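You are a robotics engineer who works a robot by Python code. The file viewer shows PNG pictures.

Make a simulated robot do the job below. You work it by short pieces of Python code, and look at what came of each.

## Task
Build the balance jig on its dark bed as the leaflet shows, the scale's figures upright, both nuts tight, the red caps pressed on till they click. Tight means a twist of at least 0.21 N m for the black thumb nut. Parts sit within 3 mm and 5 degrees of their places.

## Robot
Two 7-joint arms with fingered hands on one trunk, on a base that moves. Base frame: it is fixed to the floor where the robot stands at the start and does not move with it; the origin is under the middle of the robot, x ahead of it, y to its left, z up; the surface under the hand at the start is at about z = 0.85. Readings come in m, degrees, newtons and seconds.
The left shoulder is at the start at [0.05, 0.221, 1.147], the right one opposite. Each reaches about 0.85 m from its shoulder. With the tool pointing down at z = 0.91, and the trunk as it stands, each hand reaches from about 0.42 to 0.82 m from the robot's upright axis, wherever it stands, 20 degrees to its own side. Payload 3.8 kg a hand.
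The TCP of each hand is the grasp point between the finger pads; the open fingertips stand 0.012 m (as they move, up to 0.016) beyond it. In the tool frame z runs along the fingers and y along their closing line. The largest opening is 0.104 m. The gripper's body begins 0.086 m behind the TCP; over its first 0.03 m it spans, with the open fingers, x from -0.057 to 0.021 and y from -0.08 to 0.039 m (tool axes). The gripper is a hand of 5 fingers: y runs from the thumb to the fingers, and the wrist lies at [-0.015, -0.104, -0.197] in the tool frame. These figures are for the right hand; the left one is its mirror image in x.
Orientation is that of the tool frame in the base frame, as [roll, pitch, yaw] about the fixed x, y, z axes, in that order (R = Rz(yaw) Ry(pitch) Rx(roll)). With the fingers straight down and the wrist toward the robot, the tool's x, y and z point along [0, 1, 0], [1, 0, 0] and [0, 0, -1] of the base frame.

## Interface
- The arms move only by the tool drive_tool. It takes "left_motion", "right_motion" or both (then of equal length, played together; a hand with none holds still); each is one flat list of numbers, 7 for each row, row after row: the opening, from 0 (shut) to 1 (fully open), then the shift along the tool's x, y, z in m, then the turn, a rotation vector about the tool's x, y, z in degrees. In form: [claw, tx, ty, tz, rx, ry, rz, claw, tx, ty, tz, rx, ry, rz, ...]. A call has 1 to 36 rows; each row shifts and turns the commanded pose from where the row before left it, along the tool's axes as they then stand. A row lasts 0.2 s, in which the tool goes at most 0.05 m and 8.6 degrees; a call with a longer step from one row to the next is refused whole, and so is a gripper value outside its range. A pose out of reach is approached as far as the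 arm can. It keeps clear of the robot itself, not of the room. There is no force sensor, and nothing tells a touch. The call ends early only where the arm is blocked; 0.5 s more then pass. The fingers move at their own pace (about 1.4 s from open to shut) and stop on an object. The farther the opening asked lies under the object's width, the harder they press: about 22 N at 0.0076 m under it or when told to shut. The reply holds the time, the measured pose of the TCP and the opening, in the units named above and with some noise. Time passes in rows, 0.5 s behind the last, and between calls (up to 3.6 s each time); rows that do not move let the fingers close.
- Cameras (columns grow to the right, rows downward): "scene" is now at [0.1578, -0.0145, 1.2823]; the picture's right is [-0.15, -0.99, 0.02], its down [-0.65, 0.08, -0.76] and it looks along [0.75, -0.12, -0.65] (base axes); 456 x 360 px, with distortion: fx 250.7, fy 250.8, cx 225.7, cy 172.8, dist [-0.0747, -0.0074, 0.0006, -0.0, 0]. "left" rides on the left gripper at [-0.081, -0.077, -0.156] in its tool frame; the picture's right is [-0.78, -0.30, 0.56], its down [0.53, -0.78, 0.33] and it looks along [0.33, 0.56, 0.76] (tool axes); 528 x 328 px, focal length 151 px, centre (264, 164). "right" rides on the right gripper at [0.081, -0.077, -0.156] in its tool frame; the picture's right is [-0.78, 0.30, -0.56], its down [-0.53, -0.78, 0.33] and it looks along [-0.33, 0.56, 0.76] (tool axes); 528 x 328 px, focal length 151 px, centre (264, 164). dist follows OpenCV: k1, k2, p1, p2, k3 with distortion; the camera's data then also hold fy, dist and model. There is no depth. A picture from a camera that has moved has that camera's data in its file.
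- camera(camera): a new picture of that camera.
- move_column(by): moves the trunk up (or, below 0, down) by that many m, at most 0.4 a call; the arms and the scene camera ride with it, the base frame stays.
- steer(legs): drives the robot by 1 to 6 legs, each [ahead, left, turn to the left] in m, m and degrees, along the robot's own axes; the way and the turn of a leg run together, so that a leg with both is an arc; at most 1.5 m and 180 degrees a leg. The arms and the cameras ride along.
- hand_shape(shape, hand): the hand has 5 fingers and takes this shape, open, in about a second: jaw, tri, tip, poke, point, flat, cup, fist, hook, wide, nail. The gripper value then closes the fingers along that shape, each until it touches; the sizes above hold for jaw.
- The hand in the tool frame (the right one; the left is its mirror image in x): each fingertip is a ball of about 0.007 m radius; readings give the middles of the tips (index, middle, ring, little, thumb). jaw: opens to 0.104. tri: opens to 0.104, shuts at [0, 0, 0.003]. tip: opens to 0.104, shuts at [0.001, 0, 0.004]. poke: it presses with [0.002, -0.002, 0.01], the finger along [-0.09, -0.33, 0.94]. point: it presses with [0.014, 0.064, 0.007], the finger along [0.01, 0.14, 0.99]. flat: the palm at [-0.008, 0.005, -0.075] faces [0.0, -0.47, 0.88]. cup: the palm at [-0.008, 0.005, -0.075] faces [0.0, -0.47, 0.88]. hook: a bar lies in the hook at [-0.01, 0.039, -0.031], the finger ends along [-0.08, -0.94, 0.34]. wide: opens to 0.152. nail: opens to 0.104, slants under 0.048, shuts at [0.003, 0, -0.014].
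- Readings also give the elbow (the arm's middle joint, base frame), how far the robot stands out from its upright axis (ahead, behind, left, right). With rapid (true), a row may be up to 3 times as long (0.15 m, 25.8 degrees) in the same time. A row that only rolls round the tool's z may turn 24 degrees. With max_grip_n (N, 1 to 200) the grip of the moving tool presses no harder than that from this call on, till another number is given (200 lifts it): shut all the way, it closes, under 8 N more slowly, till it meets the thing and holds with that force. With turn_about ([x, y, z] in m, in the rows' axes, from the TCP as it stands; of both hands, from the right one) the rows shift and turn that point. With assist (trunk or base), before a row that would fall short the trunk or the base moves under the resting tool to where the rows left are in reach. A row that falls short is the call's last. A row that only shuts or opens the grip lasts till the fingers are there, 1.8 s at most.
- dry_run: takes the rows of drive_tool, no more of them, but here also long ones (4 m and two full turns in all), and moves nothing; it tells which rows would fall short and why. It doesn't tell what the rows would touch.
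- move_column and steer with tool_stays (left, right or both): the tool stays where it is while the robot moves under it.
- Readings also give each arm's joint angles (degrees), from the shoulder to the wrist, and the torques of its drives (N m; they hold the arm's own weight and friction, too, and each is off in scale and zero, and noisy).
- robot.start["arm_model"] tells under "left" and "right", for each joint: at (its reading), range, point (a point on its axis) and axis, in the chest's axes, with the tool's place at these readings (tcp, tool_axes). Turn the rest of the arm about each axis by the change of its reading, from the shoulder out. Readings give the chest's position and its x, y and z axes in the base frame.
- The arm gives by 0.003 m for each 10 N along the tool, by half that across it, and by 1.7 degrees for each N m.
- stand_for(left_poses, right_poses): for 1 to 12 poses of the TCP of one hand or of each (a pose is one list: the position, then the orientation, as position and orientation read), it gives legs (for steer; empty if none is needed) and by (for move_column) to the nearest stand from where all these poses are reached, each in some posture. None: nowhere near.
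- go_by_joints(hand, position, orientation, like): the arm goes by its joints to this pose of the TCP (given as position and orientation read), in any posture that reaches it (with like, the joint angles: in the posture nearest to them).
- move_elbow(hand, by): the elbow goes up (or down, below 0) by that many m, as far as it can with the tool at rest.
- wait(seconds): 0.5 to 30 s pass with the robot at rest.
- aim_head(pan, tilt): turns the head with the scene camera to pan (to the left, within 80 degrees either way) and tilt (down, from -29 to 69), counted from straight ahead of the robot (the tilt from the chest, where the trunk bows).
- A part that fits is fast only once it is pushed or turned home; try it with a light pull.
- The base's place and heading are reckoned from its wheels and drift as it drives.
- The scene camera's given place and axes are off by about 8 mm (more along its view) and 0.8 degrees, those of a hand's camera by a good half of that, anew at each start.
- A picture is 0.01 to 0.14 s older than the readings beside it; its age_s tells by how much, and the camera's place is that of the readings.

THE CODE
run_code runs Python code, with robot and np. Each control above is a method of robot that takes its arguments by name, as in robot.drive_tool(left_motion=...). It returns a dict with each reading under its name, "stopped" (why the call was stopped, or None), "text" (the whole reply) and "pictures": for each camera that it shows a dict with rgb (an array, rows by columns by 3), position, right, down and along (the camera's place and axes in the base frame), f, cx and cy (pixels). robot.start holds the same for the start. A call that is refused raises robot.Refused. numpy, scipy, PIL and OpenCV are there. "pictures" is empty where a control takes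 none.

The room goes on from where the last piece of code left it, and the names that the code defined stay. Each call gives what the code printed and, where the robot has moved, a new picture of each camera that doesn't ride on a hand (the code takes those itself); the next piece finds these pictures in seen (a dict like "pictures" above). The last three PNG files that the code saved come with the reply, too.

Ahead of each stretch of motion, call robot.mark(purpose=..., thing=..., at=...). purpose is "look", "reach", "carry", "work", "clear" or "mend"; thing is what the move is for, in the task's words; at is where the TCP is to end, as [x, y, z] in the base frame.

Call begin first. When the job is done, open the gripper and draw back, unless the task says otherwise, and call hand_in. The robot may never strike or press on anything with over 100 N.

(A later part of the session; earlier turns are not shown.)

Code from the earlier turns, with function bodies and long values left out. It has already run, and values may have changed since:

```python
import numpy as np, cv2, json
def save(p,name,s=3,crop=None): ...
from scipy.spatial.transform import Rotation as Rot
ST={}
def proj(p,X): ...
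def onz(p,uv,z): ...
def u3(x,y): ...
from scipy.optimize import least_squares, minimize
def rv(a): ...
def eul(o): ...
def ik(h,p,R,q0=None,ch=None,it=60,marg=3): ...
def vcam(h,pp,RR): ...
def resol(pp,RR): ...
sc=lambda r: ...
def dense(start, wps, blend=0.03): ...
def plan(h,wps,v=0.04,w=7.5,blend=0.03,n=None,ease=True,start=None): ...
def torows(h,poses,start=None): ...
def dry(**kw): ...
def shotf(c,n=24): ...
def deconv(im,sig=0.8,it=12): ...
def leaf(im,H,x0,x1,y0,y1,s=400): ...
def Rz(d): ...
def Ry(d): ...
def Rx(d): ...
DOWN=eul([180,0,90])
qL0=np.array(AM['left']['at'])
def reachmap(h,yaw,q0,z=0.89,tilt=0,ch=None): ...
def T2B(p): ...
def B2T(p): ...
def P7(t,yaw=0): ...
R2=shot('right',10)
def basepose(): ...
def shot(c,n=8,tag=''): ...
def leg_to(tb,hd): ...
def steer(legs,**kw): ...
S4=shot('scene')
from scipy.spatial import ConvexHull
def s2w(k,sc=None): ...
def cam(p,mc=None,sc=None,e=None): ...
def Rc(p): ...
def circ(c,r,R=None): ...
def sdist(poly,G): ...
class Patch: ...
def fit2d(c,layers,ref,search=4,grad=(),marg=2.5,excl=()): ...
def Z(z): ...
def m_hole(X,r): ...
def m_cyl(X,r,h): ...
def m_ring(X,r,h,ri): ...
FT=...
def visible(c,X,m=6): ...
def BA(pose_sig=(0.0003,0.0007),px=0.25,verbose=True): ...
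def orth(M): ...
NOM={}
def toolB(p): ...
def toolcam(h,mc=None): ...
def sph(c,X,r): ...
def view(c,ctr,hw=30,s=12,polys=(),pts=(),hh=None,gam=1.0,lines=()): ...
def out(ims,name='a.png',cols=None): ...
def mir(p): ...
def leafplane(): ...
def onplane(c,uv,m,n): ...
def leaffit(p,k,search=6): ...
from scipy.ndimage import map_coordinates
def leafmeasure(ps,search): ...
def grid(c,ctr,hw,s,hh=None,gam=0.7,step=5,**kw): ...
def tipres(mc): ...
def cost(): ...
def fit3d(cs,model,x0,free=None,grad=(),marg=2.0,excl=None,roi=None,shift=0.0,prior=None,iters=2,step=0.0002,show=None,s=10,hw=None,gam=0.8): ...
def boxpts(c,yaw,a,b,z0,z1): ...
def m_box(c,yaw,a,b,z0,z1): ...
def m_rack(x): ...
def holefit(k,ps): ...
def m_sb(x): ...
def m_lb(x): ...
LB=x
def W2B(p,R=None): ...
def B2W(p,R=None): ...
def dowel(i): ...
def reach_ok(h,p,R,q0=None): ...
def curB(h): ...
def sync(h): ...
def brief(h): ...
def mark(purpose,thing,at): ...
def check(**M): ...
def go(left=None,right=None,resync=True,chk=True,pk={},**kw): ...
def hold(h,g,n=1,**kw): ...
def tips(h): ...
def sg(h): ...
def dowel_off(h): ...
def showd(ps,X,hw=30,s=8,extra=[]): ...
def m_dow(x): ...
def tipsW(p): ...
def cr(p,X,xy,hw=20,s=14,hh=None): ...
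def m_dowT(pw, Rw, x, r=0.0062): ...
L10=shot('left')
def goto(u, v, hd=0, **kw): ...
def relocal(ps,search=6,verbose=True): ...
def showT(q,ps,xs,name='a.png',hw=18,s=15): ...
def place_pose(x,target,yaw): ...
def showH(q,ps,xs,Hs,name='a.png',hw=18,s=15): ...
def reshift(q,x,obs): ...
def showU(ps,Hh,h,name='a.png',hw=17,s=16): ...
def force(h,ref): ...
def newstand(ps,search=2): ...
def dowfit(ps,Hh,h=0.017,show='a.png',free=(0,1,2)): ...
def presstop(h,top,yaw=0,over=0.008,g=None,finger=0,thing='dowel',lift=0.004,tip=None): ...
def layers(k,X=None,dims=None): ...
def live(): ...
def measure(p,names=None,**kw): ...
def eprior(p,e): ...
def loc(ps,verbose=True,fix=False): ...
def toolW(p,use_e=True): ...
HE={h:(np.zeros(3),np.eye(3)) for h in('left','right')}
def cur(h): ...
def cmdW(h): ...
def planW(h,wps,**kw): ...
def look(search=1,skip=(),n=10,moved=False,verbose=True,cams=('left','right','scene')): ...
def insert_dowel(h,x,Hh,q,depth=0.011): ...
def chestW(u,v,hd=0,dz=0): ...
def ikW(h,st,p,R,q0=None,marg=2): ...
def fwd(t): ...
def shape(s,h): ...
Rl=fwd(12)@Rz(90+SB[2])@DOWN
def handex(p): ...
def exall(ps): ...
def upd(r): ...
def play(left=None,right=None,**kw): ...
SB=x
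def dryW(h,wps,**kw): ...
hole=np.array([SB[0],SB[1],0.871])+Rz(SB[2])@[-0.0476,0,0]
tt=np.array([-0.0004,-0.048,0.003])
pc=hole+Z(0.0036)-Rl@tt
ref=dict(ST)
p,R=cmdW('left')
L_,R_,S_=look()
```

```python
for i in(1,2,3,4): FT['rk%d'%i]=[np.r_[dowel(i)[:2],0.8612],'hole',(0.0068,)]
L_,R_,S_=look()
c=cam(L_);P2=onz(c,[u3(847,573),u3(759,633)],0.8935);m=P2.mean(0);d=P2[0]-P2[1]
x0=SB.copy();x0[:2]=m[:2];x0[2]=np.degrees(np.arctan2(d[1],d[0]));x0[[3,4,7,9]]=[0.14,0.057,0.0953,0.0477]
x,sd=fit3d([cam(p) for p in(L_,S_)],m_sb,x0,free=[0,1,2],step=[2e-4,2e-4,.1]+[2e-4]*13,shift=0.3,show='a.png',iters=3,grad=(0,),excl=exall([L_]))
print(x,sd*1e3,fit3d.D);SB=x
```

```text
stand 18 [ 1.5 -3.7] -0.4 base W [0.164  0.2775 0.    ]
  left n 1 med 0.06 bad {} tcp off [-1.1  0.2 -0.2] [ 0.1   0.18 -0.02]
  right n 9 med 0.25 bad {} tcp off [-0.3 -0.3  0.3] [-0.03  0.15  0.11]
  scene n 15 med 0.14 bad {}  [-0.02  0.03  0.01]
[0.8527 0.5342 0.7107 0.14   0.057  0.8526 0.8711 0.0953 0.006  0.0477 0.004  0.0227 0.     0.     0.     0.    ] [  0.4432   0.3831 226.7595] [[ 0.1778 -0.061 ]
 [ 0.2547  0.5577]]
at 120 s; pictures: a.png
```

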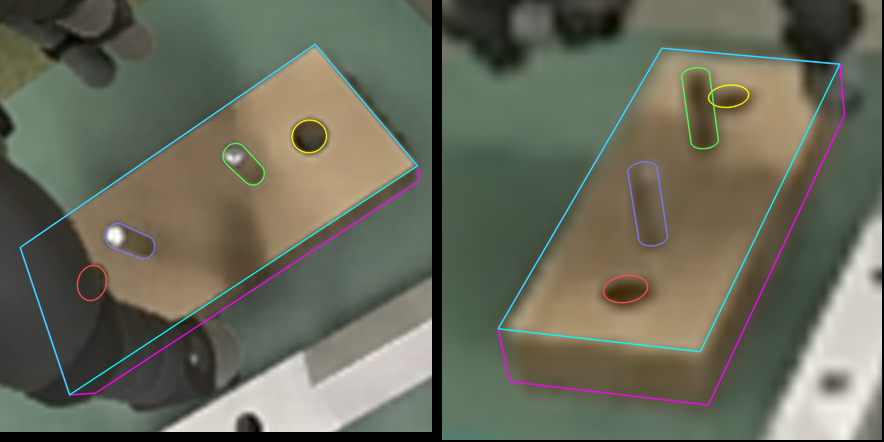

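```python
g=np.array([SB[0],SB[1],0.8668]);Rl=Rz(SB[2])@fwd(12)@Rz(90)@DOWN
go(left=[(g+Z(0.03),Rl,0.70),(g,Rl,0.70)],pk=dict(v=0.014,blend=0.01))
hold('left',0.46,2,max_grip_n=14);print(tips('left'))
Lg=shot('left');pg_,Rg_=toolW(Lg);pg_=pg_+HE['left'][0];Rg_=HE['left'][1]@Rg_
mark('carry','small wooden block',(0.4726,0.393,0.886))
go(left=[(g+Z(0.012),Rl),(g+[-0.01,0,0.07],Rl)],resync=False,pk=dict(v=0.015,blend=0.01));print(tips('left'))
L_,R_,S_=look()
out([view(cam(p),proj(cam(p),toolW(p)[0])[0],70,5,gam=0.7) for p in(Lg,L_)],'a.png')
```

```text
left W [0.8527 0.5341 0.8661] yaw/tilt [-9.5 -9.4 90.4] w 0.0741 | err mm [ 0.  -0.  -0.7] deg [-0.1 -0.1  0. ] q [  72   10  -44   46    5 -100  111]
left W [0.8536 0.5322 0.8679] yaw/tilt [-9.5 -9.5 90.4] w 0.0501 | err mm [ 1.  -2.   1.1] deg [-0.1 -0.1  0. ] q [ 72  10 -44  45   5 -99 111]
[[-0.009   0.0323  0.0044]
 [ 0.0076  0.0321  0.0035]
 [ 0.0251 -0.0075 -0.0607]
 [ 0.0353 -0.0084 -0.0664]
 [ 0.0004 -0.0341  0.0033]]
left W [0.8437 0.5321 0.937 ] yaw/tilt [-9.6 -9.5 90.5] w 0.0502 | err mm [ 1.  -2.1  0.2] deg [-0.2 -0.1  0.1] q [  76   13  -44   55    7 -109  108]
[[-0.008   0.0329  0.0041]
 [ 0.0083  0.0326  0.0042]
 [ 0.0247 -0.0039 -0.066 ]
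 [ 0.0373 -0.0062 -0.0707]
 [ 0.0004 -0.0341  0.0033]]
stand 19 [ 1.4 -3.5] -0.38 base W [0.1639 0.2776 0.    ]
  left n 3 med 0.23 bad {'rk3': 0.7} tcp off [-2.6  0.6 -0.6] [0.23 0.38 0.19]
  right n 9 med 0.24 bad {} tcp off [-0.3 -0.5  0.4] [-0.04  0.15  0.08]
  scene n 15 med 0.15 bad {}  [-0.02  0.02 -0.01]
at 124 s; pictures: scene, a.png
```

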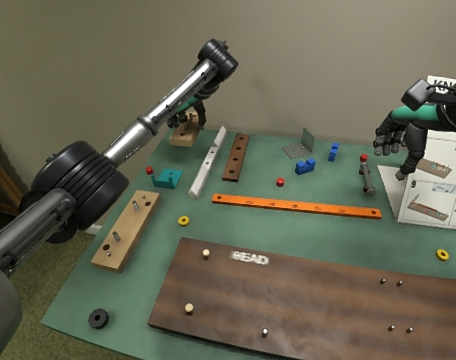

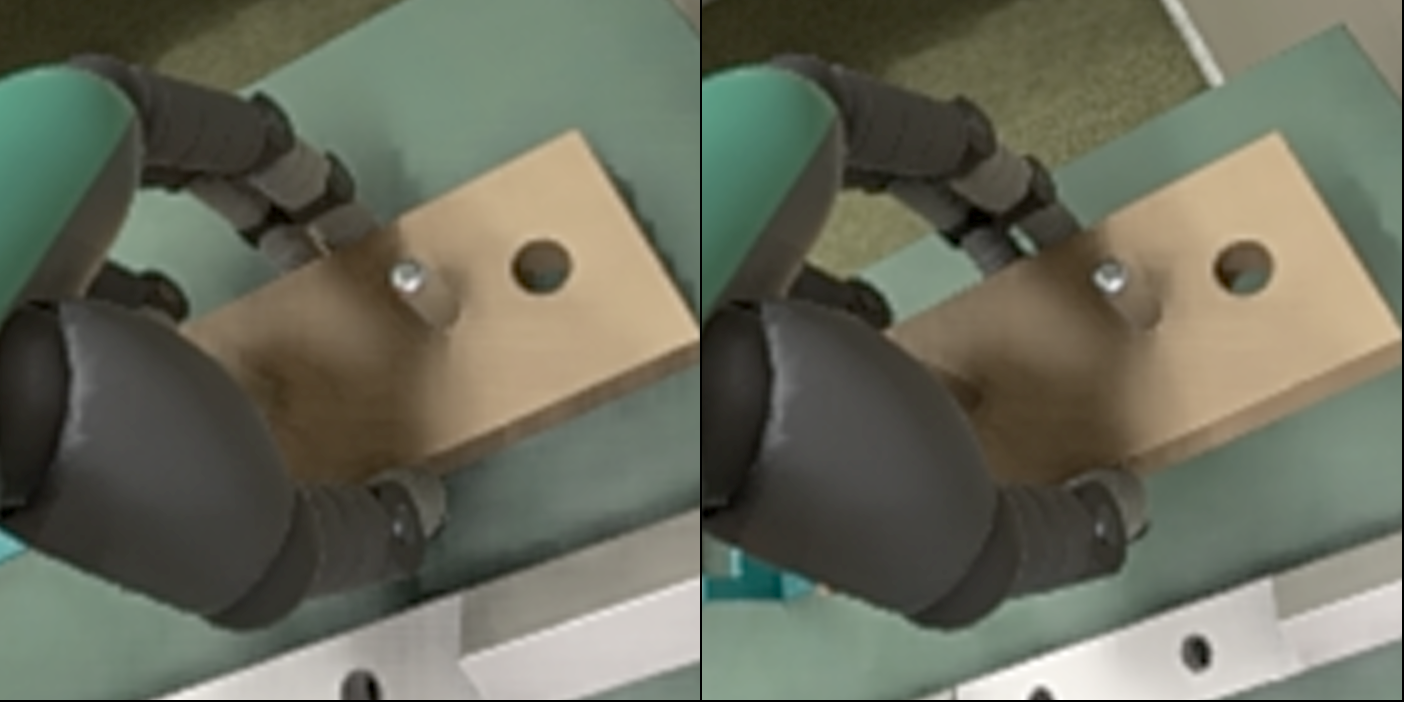

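```python
for i in(1,2,3,4): FT['rk%d'%i][1]='gone'
L_,R_,S_=look(verbose=False)
def local(model,x):
    # the model's layers about its own origin (centre of the top face)
    y=x.copy();y[:3]=0;return [l-Z(x[6]) for l in model(y)]
def posed(Ls,p,R): return [p+l@R.T for l in Ls]
def fitheld(q,ps,Ls,T,sig=(0.002,2.0),show='a.png',shift=0.2,grad=(0,),marg=2.0,roi=None,exq=None,hw=None):
    # T=(offset,rot) of the part in the tool frame; returns the refined one
    pw,Rw=toolW(q);p0=pw+Rw@T[0];R0=Rw@T[1]
    def mod(x): return posed(Ls,p0+x[:3],rv(np.radians(x[3:]))@R0)
    sg_=np.r_[np.broadcast_to(sig[0],3),np.broadcast_to(sig[1],3)]
    x,sd=fit3d([cam(p) for p in ps],mod,np.zeros(6),step=[2e-4]*3+[.15]*3,shift=shift,show=show,iters=3,grad=grad,marg=marg,excl=exall(exq or [q]),prior=[(i,0,sg_[i]) for i in range(6)],hw=hw,roi=(lambda x:posed(roi,p0+x[:3],rv(np.radians(x[3:]))@R0)) if roi else None)
    print('moved mm',(x[:3]*1e3).round(1),'deg',x[3:].round(2),'+-',(sd[:3]*1e3).round(1),sd[3:].round(2),'px',fit3d.D.round(2).tolist())
    return Rw.T@(p0+x[:3]-pw),Rw.T@rv(np.radians(x[3:]))@R0
LSB=local(m_sb,SB)
TS=(Rg_.T@(np.array([SB[0],SB[1],SB[6]])-pg_),Rg_.T@Rz(SB[2]))
TS=fitheld(L_,[L_,S_],LSB,TS,sig=((0.002,0.002,0.001),(1,1,2)))
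def toolfor(T,p,R): Rt=R@T[1].T;return np.array(p)-Rt@T[0],Rt
a,b=FT['hFL'][0],FT['hNL'][0];SBt=(a+b)/2+Z(0.0183);ySB=np.degrees(np.arctan2(*(a-b)[1::-1]));print(SBt,ySB,np.linalg.norm(a-b))
pt,Rt=toolfor(TS,SBt,Rz(ySB-180))
for st in((0.05,0.27),(0.03,0.25),(0.07,0.27)):
    print(st,ikW('left',st,pt,Rt,[60,46,-36,70,97,-103,-69]),ikW('left',st,[LB[0],LB[1],0.867],Rt,[60,46,-36,70,97,-103,-69]))
```

```text
moved mm [-12.4   3.5   1.4] deg [-1.87  5.97  7.66] +- [0.3 0.5 0.6] [0.84 0.38 0.47] px [[-0.2, 0.12], [0.04, -0.37]]
[0.4723 0.3934 0.8914] 0.2685485560156069 0.09569374204183187
(0.05, 0.27) ([51, 41, -40, 97, 100, -97, -46], np.float64(0.0)) ([67, 38, -42, 51, 94, -112, -81], np.float64(0.0))
(0.03, 0.25) ([53, 41, -40, 92, 100, -99, -50], np.float64(0.2)) ([75, 33, -46, 34, 91, -113, -91], np.float64(0.1))
(0.07, 0.27) ([48, 44, -39, 103, 100, -96, -45], np.float64(0.0)) ([62, 42, -40, 60, 97, -111, -78], np.float64(0.1))
at 124 s; pictures: a.png
```

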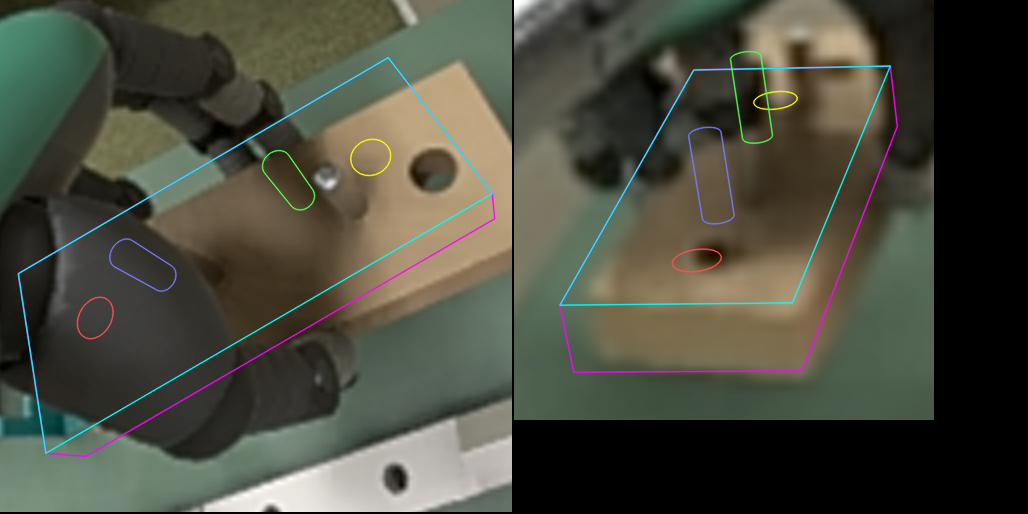

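```python
def topo(V):
    H_=ConvexHull(V,qhull_options='QJ');eq=ConvexHull(V).equations;H2=ConvexHull(V);E=[]
    for i,s in enumerate(H2.simplices):
        for k,j in enumerate(H2.neighbors[i]):
            if j>i:
                a,b=[s[m] for m in range(3) if m!=k];n1,n2=H2.equations[i,:3],H2.equations[j,:3]
                if n1@n2<0.9995: E.append((a,b,n1,n2))
    return E,eq
def blocked(X,o,eq,eps=0.0004):
    # does the way from X to the camera pass through the convex piece?
    d=o-X;L=np.linalg.norm(d,axis=1)[:,None];d=d/L
    num=-(X@eq[:,:3].T+eq[:,3]+eps);den=d@eq[:,:3].T
    with np.errstate(divide='ignore',invalid='ignore'): t=num/den
    t0=np.where(den<0,t,-1e9).max(1);t1=np.where(den>0,t,1e9).min(1)
    return (t0<t1)&(t1>0)&(t0<L[:,0])
def handcaps(p):
    pw,Rw=toolW(p);h=p['cam'];T=np.array(p['st'][h+'_fingertips']);s=sg(h);C=[]
    kn=[[0.016,0.03,-0.047],[-0.006,0.032,-0.047],[-0.025,0.032,-0.047],[-0.042,0.03,-0.052],[0.005,-0.04,-0.035]]
    mp=[[0.012,0.025,-0.08],[-0.008,0.025,-0.08],[-0.025,0.025,-0.08],[-0.042,0.02,-0.08],[0.002,-0.04,-0.06]]
    for i,(t,k,m) in enumerate(zip(T,kn,mp)):
        k=np.array(k)*[s,1,1];m=np.array(m)*[s,1,1];k[1]+=np.sign(k[1])*(abs(t[1])-0.024)*(0.5 if i==4 else 0.45)
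        C+=[(t,k,0.0085,0.0105),(k,m,0.0105,0.011 if i<4 else 0.017)]
    C+=[(np.array([0.002*s,-0.04,-0.06]),np.array([0,-0.03,-0.1]),0.017,0.021),(np.array([-0.015*s,0.01,-0.09]),np.array([-0.015*s,-0.06,-0.15]),0.028,0.034),(np.array([-0.015*s,-0.06,-0.15]),np.array([-0.015*s,-0.104,-0.197]),0.034,0.04)]
    return [(pw+Rw@a,pw+Rw@b,r1,r2) for a,b,r1,r2 in C]
def capblock(X,o,caps):
    bad=np.zeros(len(X),bool);d=X-o;L=np.linalg.norm(d,axis=1);d=d/L[:,None]
    for a,b,r1,r2 in caps:
        for t in np.linspace(0,1,7):
            q=a+(b-a)*t-o;r=r1+(r2-r1)*t;s=d@q
            bad|=(np.linalg.norm(q-d*s[:,None],axis=1)<r)&(s<L+r*0.5)&(s>0)
    return bad
def edgefit(cs,model,x0,free=None,step=0.0002,prior=None,search=(3,2,1.5),caps=(),ok=None,shift=0.15,show='a.png',thr=5,hw=None,gam=0.8,occ=(),s=None,sharp=0.85,zmin=None):
    x=np.array(x0,float);free=list(range(len(x))) if free is None else list(free);nf=len(free);step=np.broadcast_to(step,x.shape)[free];D=np.zeros((len(cs),2))
    for sr in search:
        pcs,cur_=model(x);V=np.vstack(list(pcs)+[q for q,_ in cur_]);base=np.cumsum([0]+[len(q) for q in pcs]+[len(q) for q,_ in cur_]);TP=[topo(q) for q in pcs];M=[]
        OC=[ConvexHull(q).equations for q in occ]
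        for j,c in enumerate(cs):
            o=c['position'];seg=[]
            for i,(E,eq) in enumerate(TP):
                for a,b,n1,n2 in E:
                    v=o-pcs[i][a];f1,f2=n1@v>0,n2@v>0
                    if f1!=f2 or (f1 and f2 and n1@n2<sharp): seg.append((base[i]+a,base[i]+b))
            for i,(q,n) in enumerate(cur_):
                if n@(o-q[0])>0: seg+=[(base[len(pcs)+i]+k,base[len(pcs)+i]+(k+1)%len(q)) for k in range(len(q))]
            U=proj(c,V);S=[]
            for a,b in seg:
                L=np.linalg.norm(U[b]-U[a])
                if L<1e-3 or L>2000: continue
                n=max(1,int(L/1.2));ts=(np.arange(n)+.5)/n
                if L>8: ts=ts[(ts*L>1.2)&((1-ts)*L>1.2)]
                S+=[(a,b,t,min(1,L/n/1.2),*((U[b]-U[a])/L)) for t in ts]
            S=np.array(S);a=S[:,0].astype(int);b=S[:,1].astype(int);X=V[a]+(V[b]-V[a])*S[:,2:3]
            k=~capblock(X,o,caps)&((X-o)@c['along']>0.02)
            if zmin is not None: k&=X[:,2]>zmin
            for eq in [t[1] for t in TP]+OC: k&=~blocked(X,o,eq)
            uv=proj(c,X)+D[j];Hh,W=c['rgb'].shape[:2];k&=(uv[:,0]>3)&(uv[:,0]<W-4)&(uv[:,1]>3)&(uv[:,1]<Hh-4)
            S,a,b,uv=S[k],a[k],b[k],uv[k];tg=S[:,4:6];nr=np.c_[tg[:,1],-tg[:,0]]
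            if not len(S): M.append(None);continue
            g=np.arange(-sr-1,sr+1.01,0.25);im=c['rgb'].astype(float)
            Q=uv[:,None,None]+nr[:,None,None]*g[None,:,None,None]+tg[:,None,None]*np.array([-.6,0,.6])[None,None,:,None]
            Pf=np.stack([map_coordinates(im[...,ch],[Q[...,1],Q[...,0]],order=3,mode='nearest').mean(2) for ch in range(3)],2)
            G=np.linalg.norm(Pf[:,4:]-Pf[:,:-4],axis=2);gg=g[2:-2]
            pk=(G[:,1:-1]>=G[:,:-2])&(G[:,1:-1]>=G[:,2:]);sc_=np.where(pk,G[:,1:-1]*np.exp(-(gg[1:-1]/(sr*1.1))**2),0);i0=sc_.argmax(1)+1;ii=np.arange(len(S))
            A,B,C=G[ii,i0-1],G[ii,i0],G[ii,i0+1];dd=gg[i0]+0.25*0.5*(A-C)/np.minimum(A-2*B+C,-1e-6)
            k=(sc_.max(1)>0)&(B>thr);e=uv+nr*dd[:,None]
            if ok is not None:
                col=[np.stack([map_coordinates(im[...,ch],[(e+nr*t)[:,1],(e+nr*t)[:,0]],order=1,mode='nearest') for ch in range(3)],1) for t in(-1.5,1.5)]
                k&=ok(col[0])|ok(col[1])
            w=np.sqrt(S[:,3])*np.minimum(B/25,1)
            M.append((a[k],b[k],S[k,2:3],nr[k],e[k],w[k]) if k.any() else None)
        def f(y):
            z=x.copy();z[free]+=y[:nf]*step;pc,cu=model(z);V=np.vstack(list(pc)+[q for q,_ in cu]);r=[];d=y[nf:].reshape(-1,2)*0.1+D
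            for j,(c,m) in enumerate(zip(cs,M)):
                if m is None: continue
                a,b,t,nr,e,w=m;q=((proj(c,V[a]+(V[b]-V[a])*t)+d[j]-e)*nr).sum(1);k_=0.2*sr
                r.append(np.sign(q)*k_*np.sqrt(np.log1p((q/k_)**2))*w/0.6)
            r.append(d.ravel()/shift)
            if prior: r.append(np.array([(z[i]-v)/sg_ for i,v,sg_ in prior]))
            return np.concatenate(r)
        n=nf+2*len(cs)
        r=least_squares(f,np.zeros(n),jac=lambda y:np.array([(f(y+e)-f(y-e))/0.2 for e in np.eye(n)*0.1]).T,max_nfev=25,x_scale=5.)
        x[free]+=r.x[:nf]*step;D=D+r.x[nf:].reshape(-1,2)*0.1
    sd=np.sqrt(np.diag(np.linalg.pinv(r.jac.T@r.jac)))[:nf]*step;edgefit.D=D
    if show:
        ims=[];pcs,cu=model(x)
        for c,m in zip(cs,M):
            uv=np.clip(proj(c,np.vstack(pcs)),0,c['rgb'].shape[1::-1]);ct=(uv.min(0)+uv.max(0))/2;w_,h_=(hw,hw) if hw else (np.ptp(uv,axis=0)/2+6).astype(int);s_=s or int(np.clip(min(300/w_,280/h_),2,14))
            im=view(c,ct,w_,s_,list(pcs)+[q for q,_ in cu],hh=h_,gam=gam)
            if m is not None:
                for e in m[4]: cv2.circle(im,tuple(np.round((e-np.round(ct-[w_,h_])+.5)*s_-.5).astype(int).tolist()),1,(255,255,255),-1)
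            ims.append(im)
        out(ims,show,cols=min(3,len(ims)))
    return x,sd
UP=np.array([0,0,1.])
def cylp(top,r,h): return np.vstack([circ(top,r),circ(np.array(top)-Z(h),r)])
def bx(x0,x1,y0,y1,z0,z1): return np.array([[a,b,c] for a in(x0,x1) for b in(y0,y1) for c in(z0,z1)],float)
def put(G,p,R): return [p+q@R.T for q in G[0]],[(p+q@R.T,R@n) for q,n in G[1]]
def g_sb(a=0.14,b=0.057,t=0.018,hs=0.0955,r=0.0062,ps=0.0477,pr=0.0038,ph=0.0227):
    return [bx(-a/2,a/2,-b/2,b/2,-t,0)]+[cylp([s*ps/2,0,ph],pr,ph) for s in(1,-1)],[(circ([s*hs/2,0,0],r),UP) for s in(1,-1)]
wood=lambda c:(c[:,0]>c[:,1]*1.1)&(c[:,1]>c[:,2]*1.12)
def held(q,ps,G,T,sig=(0.002,2.0),exq=None,**kw):
    pw,Rw=toolW(q);p0=pw+Rw@T[0];R0=Rw@T[1];sg_=np.r_[np.broadcast_to(sig[0],3),np.broadcast_to(sig[1],3)]
    x,sd=edgefit([cam(p) for p in ps],lambda x:put(G,p0+x[:3],rv(np.radians(x[3:]))@R0),np.zeros(6),step=[2e-4]*3+[.15]*3,prior=[(i,0,sg_[i]) for i in range(6)],caps=sum([handcaps(p) for p in(exq or [q])],[]),**kw)
    print('moved mm',(x[:3]*1e3).round(1),'deg',x[3:].round(2),'+-',(sd[:3]*1e3).round(1),sd[3:].round(2),'px',edgefit.D.round(2).tolist())
    return Rw.T@(p0+x[:3]-pw),Rw.T@rv(np.radians(x[3:]))@R0
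GSB=g_sb()
TS0=(Rg_.T@(np.array([SB[0],SB[1],SB[6]])-pg_),Rg_.T@Rz(SB[2]))
TS=held(L_,[L_,S_],GSB,TS0,sig=((0.002,0.002,0.001),(1,1,2)),ok=wood)
```

```text
moved mm [ 1.3 -3.  -1.5] deg [-1.66  0.21  0.08] +- [0.2 0.2 0.3] [0.32 0.28 0.17] px [[0.06, 0.1], [-0.06, -0.08]]
at 124 s; pictures: a.png
```

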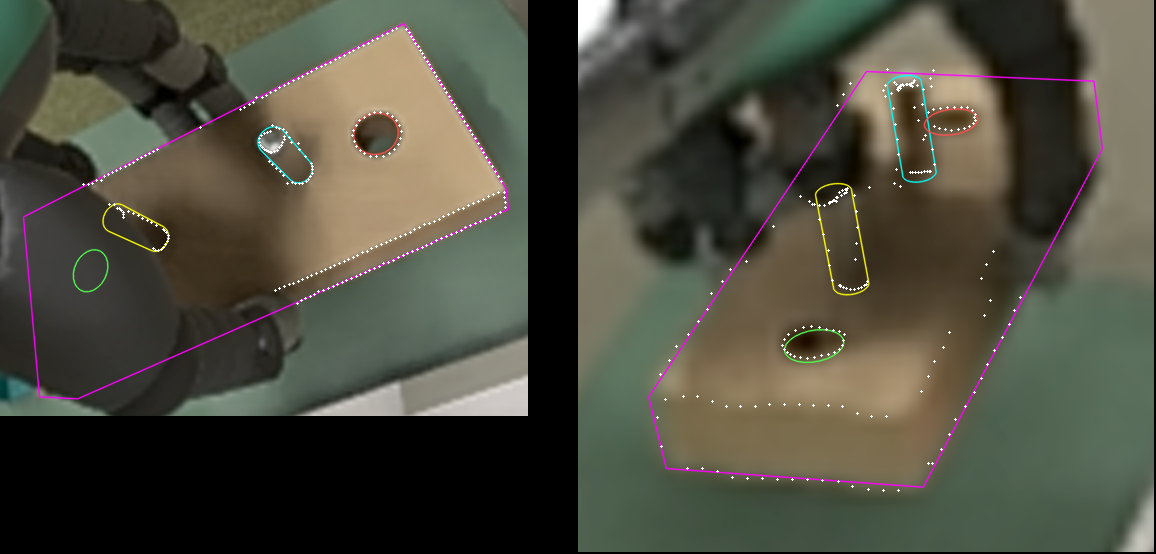

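```python
def qpath(h,ps):
    q=ST[h+'_joint angles'];Q=[]
    for p_,R__,g in ps: q,e=ik(h,p_,R__,q,marg=0);Q.append(np.r_[q,e*1e3])
    Q=np.array(Q);print('n',len(ps),'min',Q.min(0).round(),'max',Q.max(0).round());return Q
sync('left')
wps=[toolfor(TS,(0.77,0.52,0.965),Rz(-50)),toolfor(TS,(0.68,0.47,0.97),Rz(-120)),toolfor(TS,(0.60,0.42,0.965),Rz(ySB-180))]
ps=planW('left',wps,blend=0.04);qpath('left',ps);assert check(left=ps)
play(left=ps)
goto(0.06,0.27)
upd(robot.aim_head(pan=12,tilt=42))
L_,R_,S_=look(moved=True)
go(left=[toolfor(TS,SBt+Z(0.05),Rz(ySB-180)),toolfor(TS,SBt+Z(0.026),Rz(ySB-180))],pk=dict(v=0.025,blend=0.02))
```

```text
n 26 min [  49.   16.  -44.   61.    8. -109.  -38.    0.] max [ 74.  55. -29. 112. 100. -74. 105.   0.]
left W [0.5982 0.4199 0.9635] yaw/tilt [-10.8   8.3 -89.9] w 0.0502 | err mm [-2.2  1.   0.1] deg [-0.  -0.1 -0.3] q [ 57  43 -34 100 100 -98 -39]
base T [0.0596 0.2699 0.    ] hd -19.5 stopped None dt 1.6
stand 21 [ 1.6 -4.3] -0.33 base W [0.061 0.269 0.   ]
  left n 6 med 0.12 bad {} tcp off [ 0.6 -1.9 -0.4] [-0.03 -0.02  0.03]
  right n 5 med 0.1 bad {} tcp off [-0.4  0.4 -0.1] [0.03 0.05 0.07]
  scene n 9 med 0.15 bad {}  [ 0.   -0.03  0.02]
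left W [0.4733 0.3921 0.9149] yaw/tilt [-11.    8.5 -89.7] w 0.0502 | err mm [ 0.6 -0.2 -0.8] deg [-0.1  0.1 -0.1] q [ 49  44 -36 106  96 -92 -39]
at 134 s; pictures: scene
```

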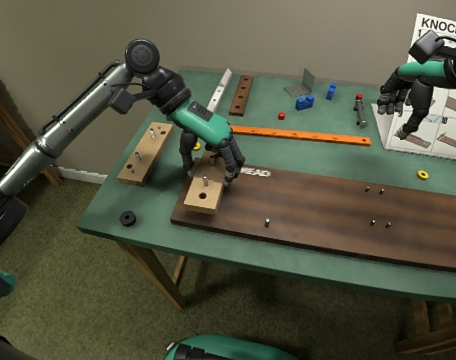

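```python
L_,R_,S_=look(skip=('dFL','dNL'))
TS=held(L_,[L_,S_,R_],GSB,TS,sig=(0.001,1),ok=wood)
def partW(q,T): pw,Rw=toolW(q);return pw+Rw@T[0],Rw@T[1]
def relto(q,T,p,R):
    a,A=partW(q,T);print('part-target mm',((a-p)*1e3).round(1),'deg',np.degrees(Rot.from_matrix(A@R.T).as_rotvec()).round(2))
relto(L_,TS,SBt,Rz(ySB-180))
save(L_,'b.png',2.5)
```

```text
stand 22 [ 1.7 -4.3] -0.33 base W [0.0611 0.269  0.    ]
  left n 7 med 0.22 bad {} tcp off [ 0.6 -1.6  0.3] [-0.11  0.03 -0.03]
  right n 5 med 0.11 bad {} tcp off [-0.5  0.4  0. ] [0.03 0.06 0.07]
  scene n 6 med 0.1 bad {}  [ 0.   -0.02  0.03]
moved mm [-0.   0.2  0.1] deg [ 0.14 -0.43 -0.03] +- [0.1 0.1 0.2] [0.29 0.18 0.11] px [[0.08, 0.07], [0.09, -0.21], [-0.06, 0.03]]
part-target mm [ 0.7  0.3 25.9] deg [-0.   -0.27 -0.22]
at 134 s; pictures: a.png, b.png
```

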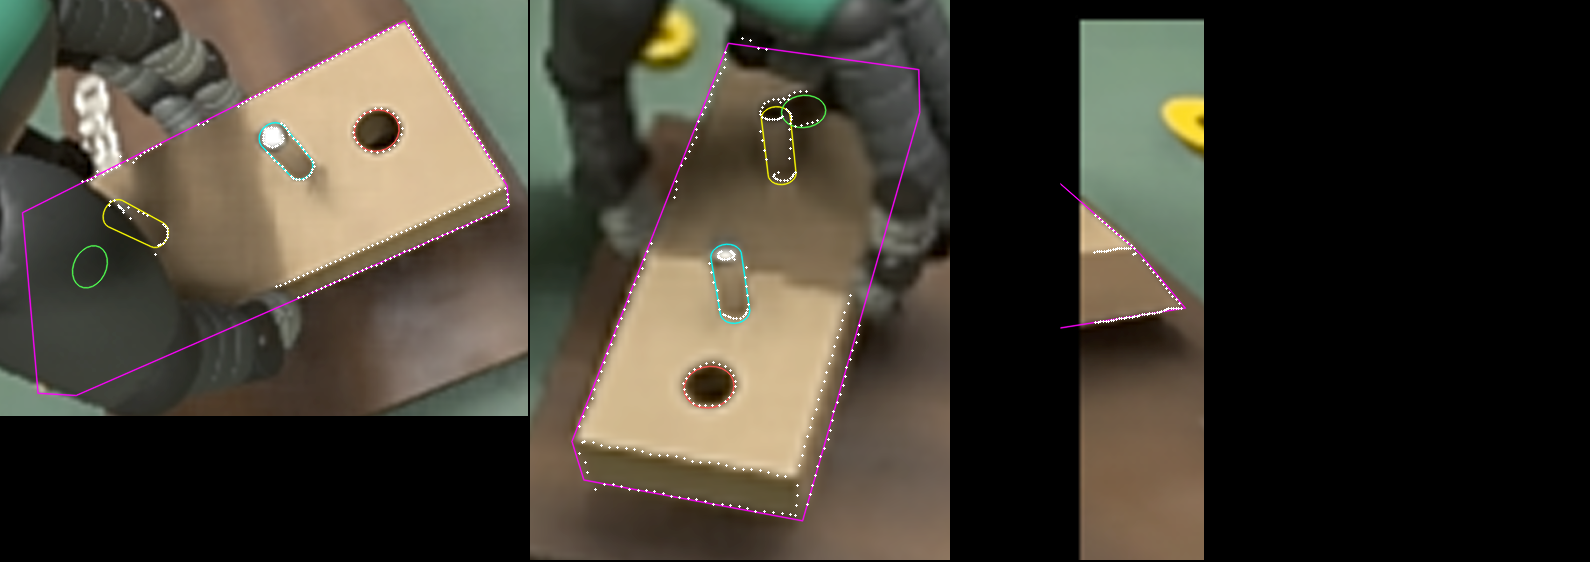

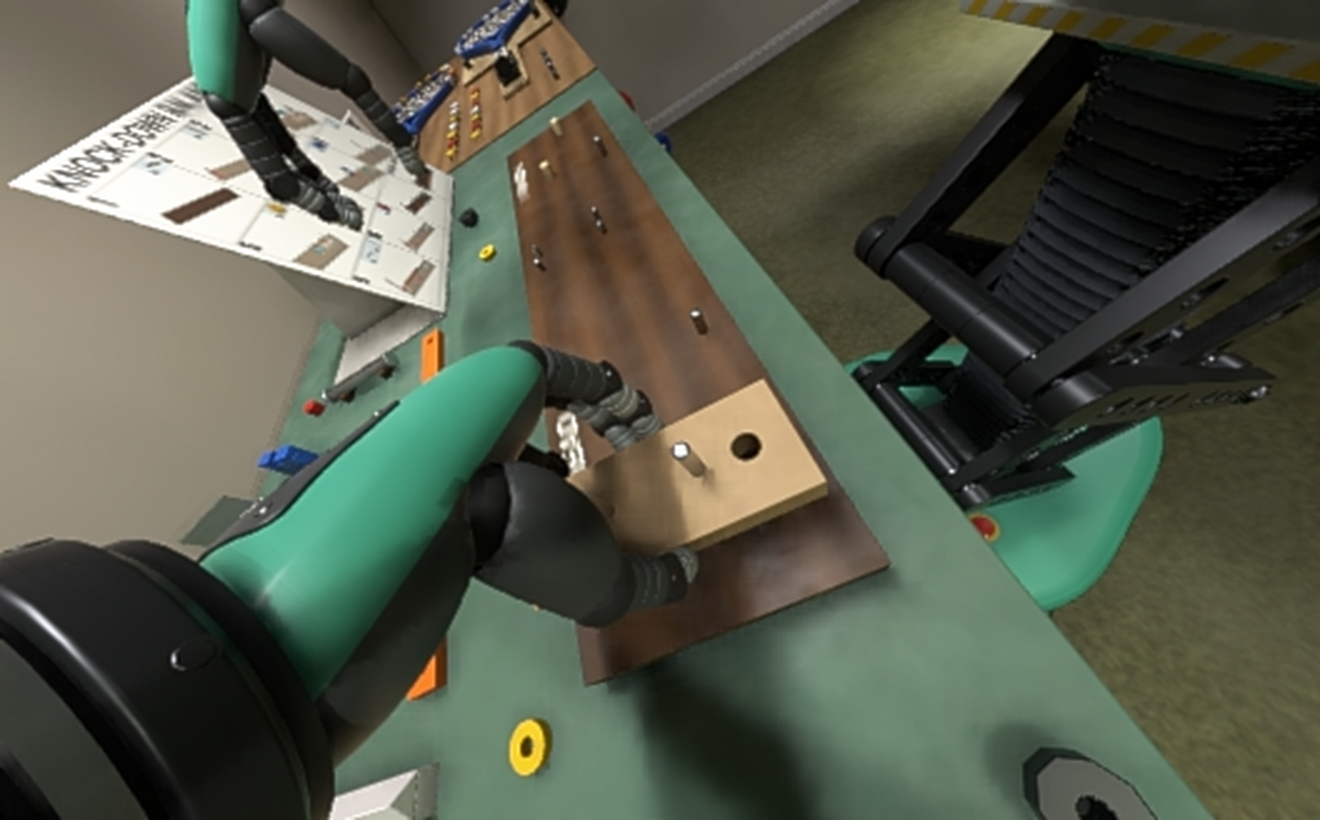

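```python
ref=dict(ST);pt,Rt=toolfor(TS,SBt,Rz(ySB-180))
mark('work','small wooden block',pt)
go(left=[(pt+Z(0.02),Rt),(pt+Z(0.011),Rt)],pk=dict(v=0.003,blend=0.002));print(force('left',ref)[0].round(1))
e=cur('left')[0]-cmdW('left')[0]
if e[2]<0.002:
    go(left=[(pt-Z(0.002),Rt)],resync=False,pk=dict(v=0.004));print(force('left',ref)[0].round(1))
L_,R_,S_=look(skip=('dFL','dNL'),verbose=False)
TS1=held(L_,[L_,S_],GSB,TS,sig=(0.002,2),ok=wood);relto(L_,TS1,SBt,Rz(ySB-180))
```

```text
left W [0.4736 0.3903 0.902 ] yaw/tilt [-11.2   8.4 -89.2] w 0.0502 | err mm [ 0.9 -1.7  1.4] deg [-0.  -0.3  0.3] q [ 48  44 -36 106  95 -91 -40]
[-0.3  0.   0.2]
left W [0.4737 0.3913 0.8885] yaw/tilt [-11.1   8.4 -89.2] w 0.0508 | err mm [ 1.  -0.8  0.9] deg [ 0.  -0.3  0.3] q [ 47  44 -37 105  94 -90 -41]
[-0.9  0.5 -2.6]
moved mm [-0.  -0.   0.5] deg [ 0.4   0.85 -0.04] +- [0.2 0.2 0.3] [0.32 0.29 0.14] px [[0.09, -0.02], [-0.06, -0.17]]
part-target mm [ 0.6  0.  -0.5] deg [0.43 0.52 0.15]
at 137 s; pictures: scene, a.png
```

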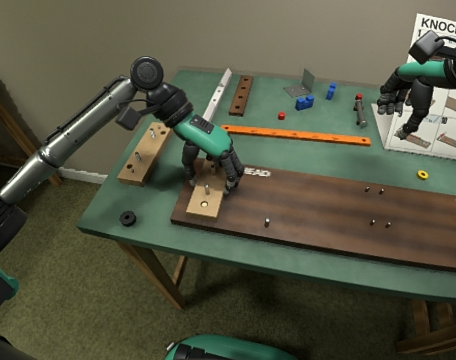

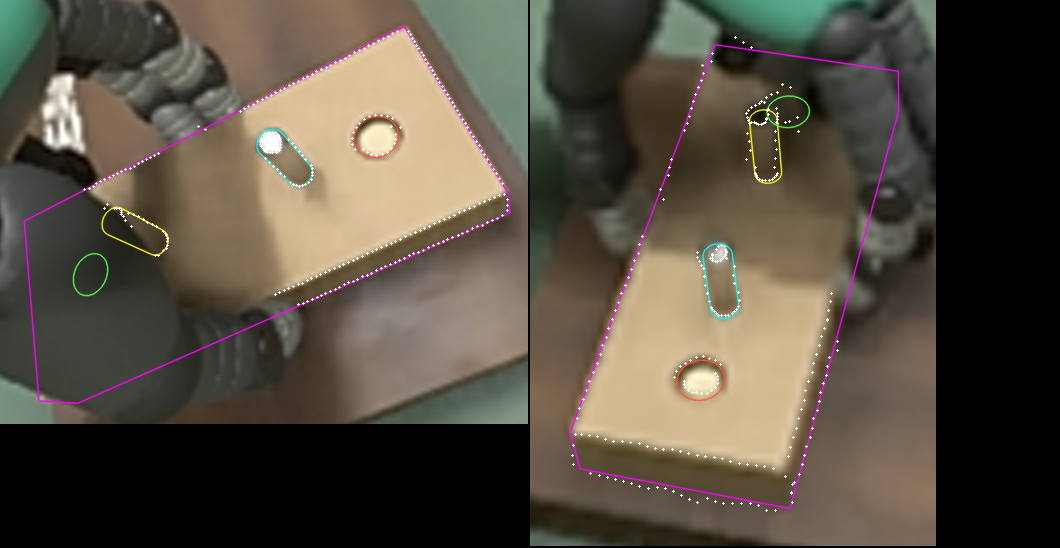

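```python
FT['dFL'][1]='gone';FT['dNL'][1]='gone'
p,R=cmdW('left');mark('clear','small wooden block',p+Z(0.05))
hold('left',0.72,1,quiet=True)
Rl=Rz(-90+LB[2])@DOWN;g=np.array([LB[0],LB[1],0.8675])
mark('reach','long wooden block',g)
go(left=[(p+Z(0.06),R,0.74),(g+Z(0.075),Rl,0.76),(g+Z(0.045),Rl,0.76)],pk=dict(blend=0.03))
```

```text
left W [0.56   0.5743 0.9144] yaw/tilt [  0.1   0.2 -89.9] w 0.0793 | err mm [1.3 0.1 1.9] deg [0.2 0.1 0.1] q [ 52  52 -27  84  96 -98 -71]
at 141 s; pictures: scene
```

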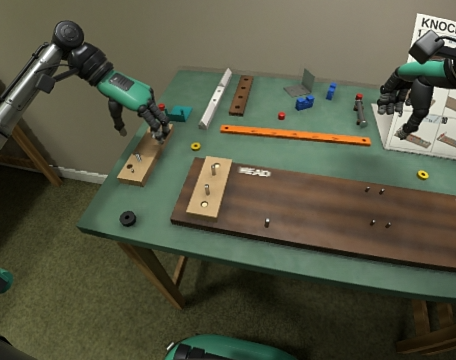

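```python
L_,R_,S_=look()
def ontable(ps,G,p,yaw,free=(0,1,2,3),exq=None,**kw):
    x,sd=edgefit([cam(q) for q in ps],lambda x:put(G,x[:3],Rz(x[3])),np.r_[p,yaw],free=free,step=[2e-4]*3+[.15],caps=sum([handcaps(q) for q in (ps if exq is None else exq) if q['cam']!='scene'],[]),**kw)
    print('pos',x[:3],'yaw',round(x[3],2),'moved mm',((x[:3]-p)*1e3).round(1),round(x[3]-yaw,2),'+-',(sd*1e3).round(1)[:3],'px',edgefit.D.round(2).tolist());return x[:3],x[3]
SBp,SBy=ontable([L_,S_],GSB,SBt,ySB,ok=wood,show='b.png')
def g_lb(a=0.19,b=0.06,t=0.018,hu=0.1195,hv=0.0317,r=0.0063,ps=0.0806,pr=0.0045,ph=0.024,qs=0.1473,qr=0.003,qh=0.006):
    return [bx(-a/2,a/2,-b/2,b/2,-t,0)]+[cylp([s*ps/2,0,ph],pr,ph) for s in(1,-1)]+[cylp([s*qs/2,0,qh],qr,qh) for s in(1,-1)],[(circ([s*hu/2,-s*hv/2,0],r),UP) for s in(1,-1)]
x,sd=edgefit([cam(q) for q in(L_,S_,L10,R2,S4)],lambda x:put(g_lb(*x[4:]),x[:3],Rz(x[3])),[LB[0],LB[1],0.871,0,0.19,0.06,0.018,0.1195,0.0317,0.0063,0.0806,0.0045,0.023,0.1473,0.003,0.005],step=[2e-4]*3+[.15]+[2e-4]*12,caps=[],show='a.png',search=(2,1.5,1.5))
print(x,(sd*1e3).round(2),edgefit.D)
```

```text
stand 24 [ 1.6 -4.3] -0.34 base W [0.0609 0.2691 0.    ]
  left n 6 med 0.22 bad {} tcp off [-0.4 -1.6 -0.7] [-0.05  0.22 -0.08]
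  right n 5 med 0.11 bad {} tcp off [-0.5  0.4 -0. ] [0.03 0.06 0.08]
  scene n 7 med 0.06 bad {}  [ 0.   -0.03  0.03]
pos [0.4724 0.3935 0.8927] yaw 0.59 moved mm [0.1 0.1 1.3] 0.32 +- [0.2 0.3 0.3] px [[0.1, -0.05], [0.04, -0.09]]
[ 0.558   0.5738  0.8705 -0.0149  0.1896  0.0583  0.0196  0.1197  0.0319  0.0066  0.08    0.0031  0.0257  0.1474  0.0017  0.0058] [ 0.12  0.11  0.23 50.89  0.21  0.09  0.26  0.29  0.29  0.1   0.31  0.11  0.4   0.48  0.17  0.66] [[ 0.0768  0.073 ]
 [ 0.0131 -0.1218]
 [ 0.168  -0.0541]
 [ 0.0664  0.0548]
 [-0.0992 -0.0477]]
at 141 s; pictures: b.png, a.png
```

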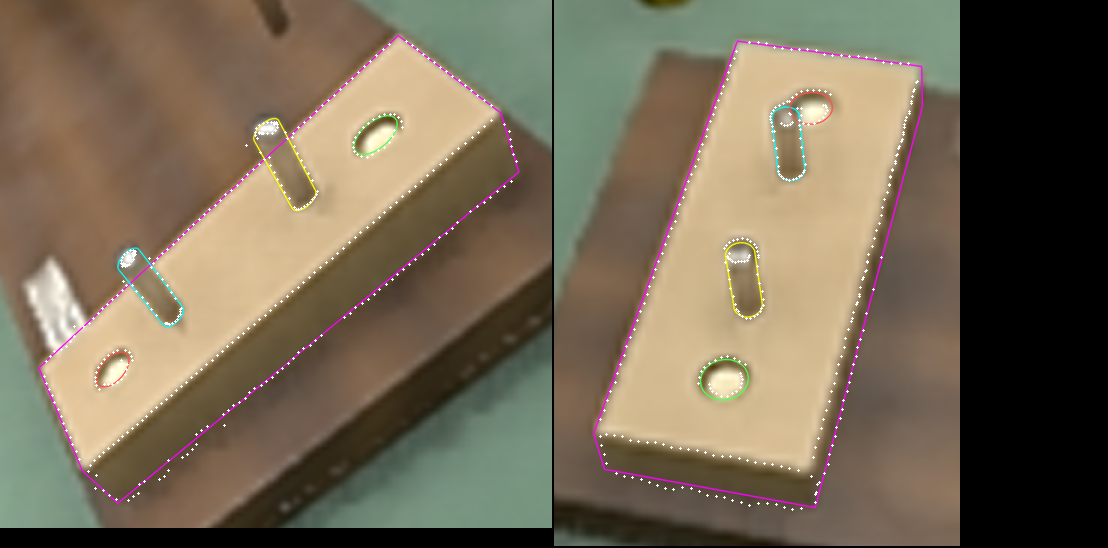

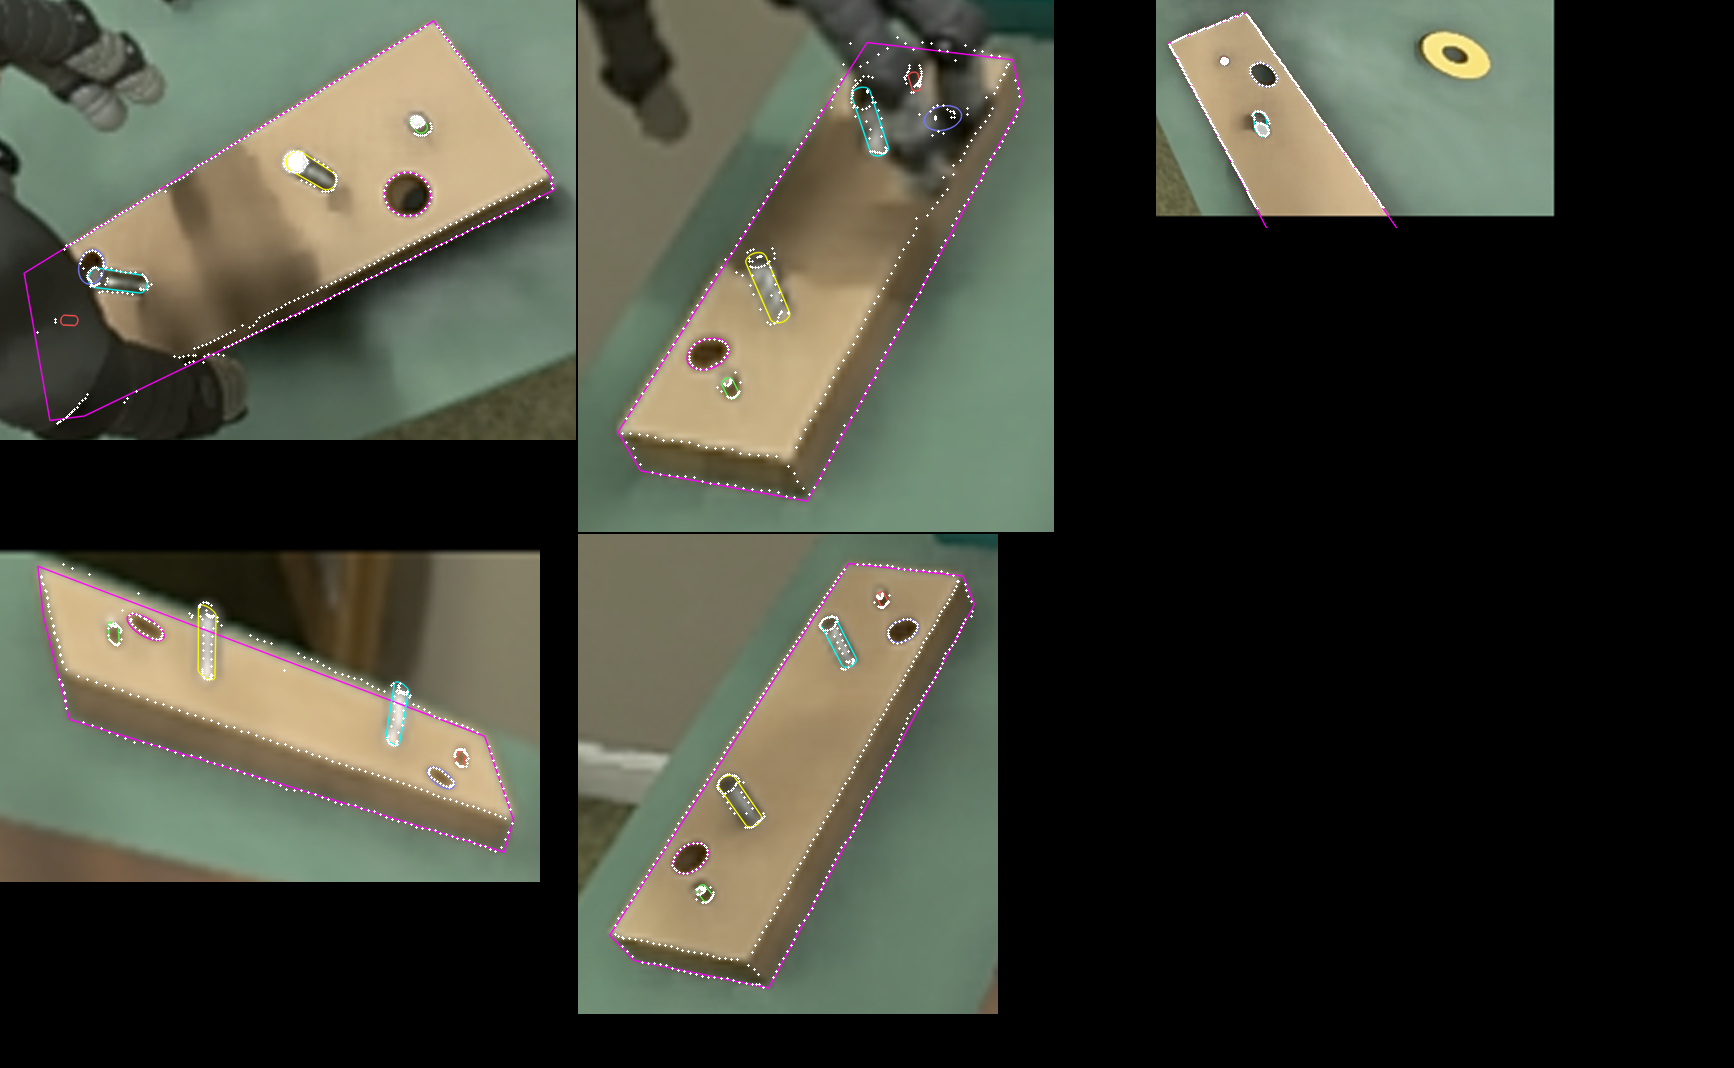

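```python
GSB=g_sb(t=0.0197);GLB=g_lb(0.19,0.058,0.0197,0.1197,0.0318,0.0065,0.08,0.0038,0.0257,0.1474,0.0023,0.006)
LBp=np.array([0.558,0.5738,0.8708]);g=np.r_[LBp[:2],0.8668]+[-0.001,0,0];Rl=Rz(-90)@DOWN
go(left=[(g+Z(0.03),Rl,0.72),(g,Rl,0.72)],pk=dict(v=0.014,blend=0.01))
hold('left',0.46,2,max_grip_n=16)
pg_,Rg_=cur('left');TL=(Rg_.T@(LBp-pg_),Rg_.T@Rz(0))
a,b=FT['hFR'][0],FT['hNR'][0];LBt=(a+b)/2+Z(0.0197);yLB=np.degrees(np.arctan2(*(a-b)[1::-1])-np.arctan2(-0.0318,0.1197));print(LBt,yLB,np.linalg.norm(a-b),np.hypot(0.1197,0.0318))
mark('carry','long wooden block',LBt)
FT['lb1'][1]='gone';FT['lb2'][1]='gone'
go(left=[(g+Z(0.012),Rl),(g+[0,-0.01,0.085],Rl)],resync=False,pk=dict(v=0.02,blend=0.01))
L_,R_,S_=look()
TL=held(L_,[L_,S_],GLB,TL,sig=((0.002,0.002,0.001),(1,1,2)),ok=wood)
for st in((-0.02,-0.05),(-0.02,-0.12),(-0.04,-0.15),(0.0,-0.15)): print(st,ikW('left',st,*toolfor(TL,LBt,Rz(yLB)),qL0))
```

```text
left W [0.5562 0.5736 0.8651] yaw/tilt [ -0.1   0.1 -90.2] w 0.0764 | err mm [-0.8 -0.2 -1.7] deg [ 0.   0.1 -0.2] q [ 47  52 -29  82  95 -93 -75]
left W [0.5565 0.5734 0.8646] yaw/tilt [ -0.    0.1 -90.2] w 0.0516 | err mm [-0.5 -0.4 -2.2] deg [ 0.1  0.1 -0.2] q [ 47  52 -29  82  95 -93 -75]
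[ 0.4753 -0.1552  0.8928] 90.28912583135016 0.12373071045405078 0.12385204883246785
left W [0.5569 0.5631 0.951 ] yaw/tilt [ -0.1   0.  -90.2] w 0.0516 | err mm [-0.1 -0.7 -0.8] deg [-0.1  0.1 -0.2] q [  56   52  -27   86   98 -100  -66]
stand 25 [ 1.7 -4.2] -0.35 base W [0.061  0.2692 0.    ]
  left n 6 med 0.14 bad {} tcp off [ 0.7 -1.7 -0.1] [-0.05  0.02 -0.05]
  right n 5 med 0.13 bad {} tcp off [-0.6  0.4  0.1] [0.02 0.07 0.09]
  scene n 6 med 0.07 bad {}  [-0.   -0.02  0.04]
moved mm [-0.5  1.1 -1.9] deg [-0.02  1.47 -0.02] +- [0.1 0.2 0.3] [0.22 0.14 0.09] px [[0.13, 0.01], [0.22, -0.12]]
(-0.02, -0.05) ([67, 4, -70, 93, 22, -98, 70], np.float64(0.0))
(-0.02, -0.12) ([63, 16, -66, 105, 23, -99, 67], np.float64(0.1))
(-0.04, -0.15) ([63, 20, -63, 105, 24, -96, 63], np.float64(0.0))
(0.0, -0.15) ([61, 22, -64, 113, 23, -100, 67], np.float64(0.0))
at 145 s; pictures: scene, a.png
```

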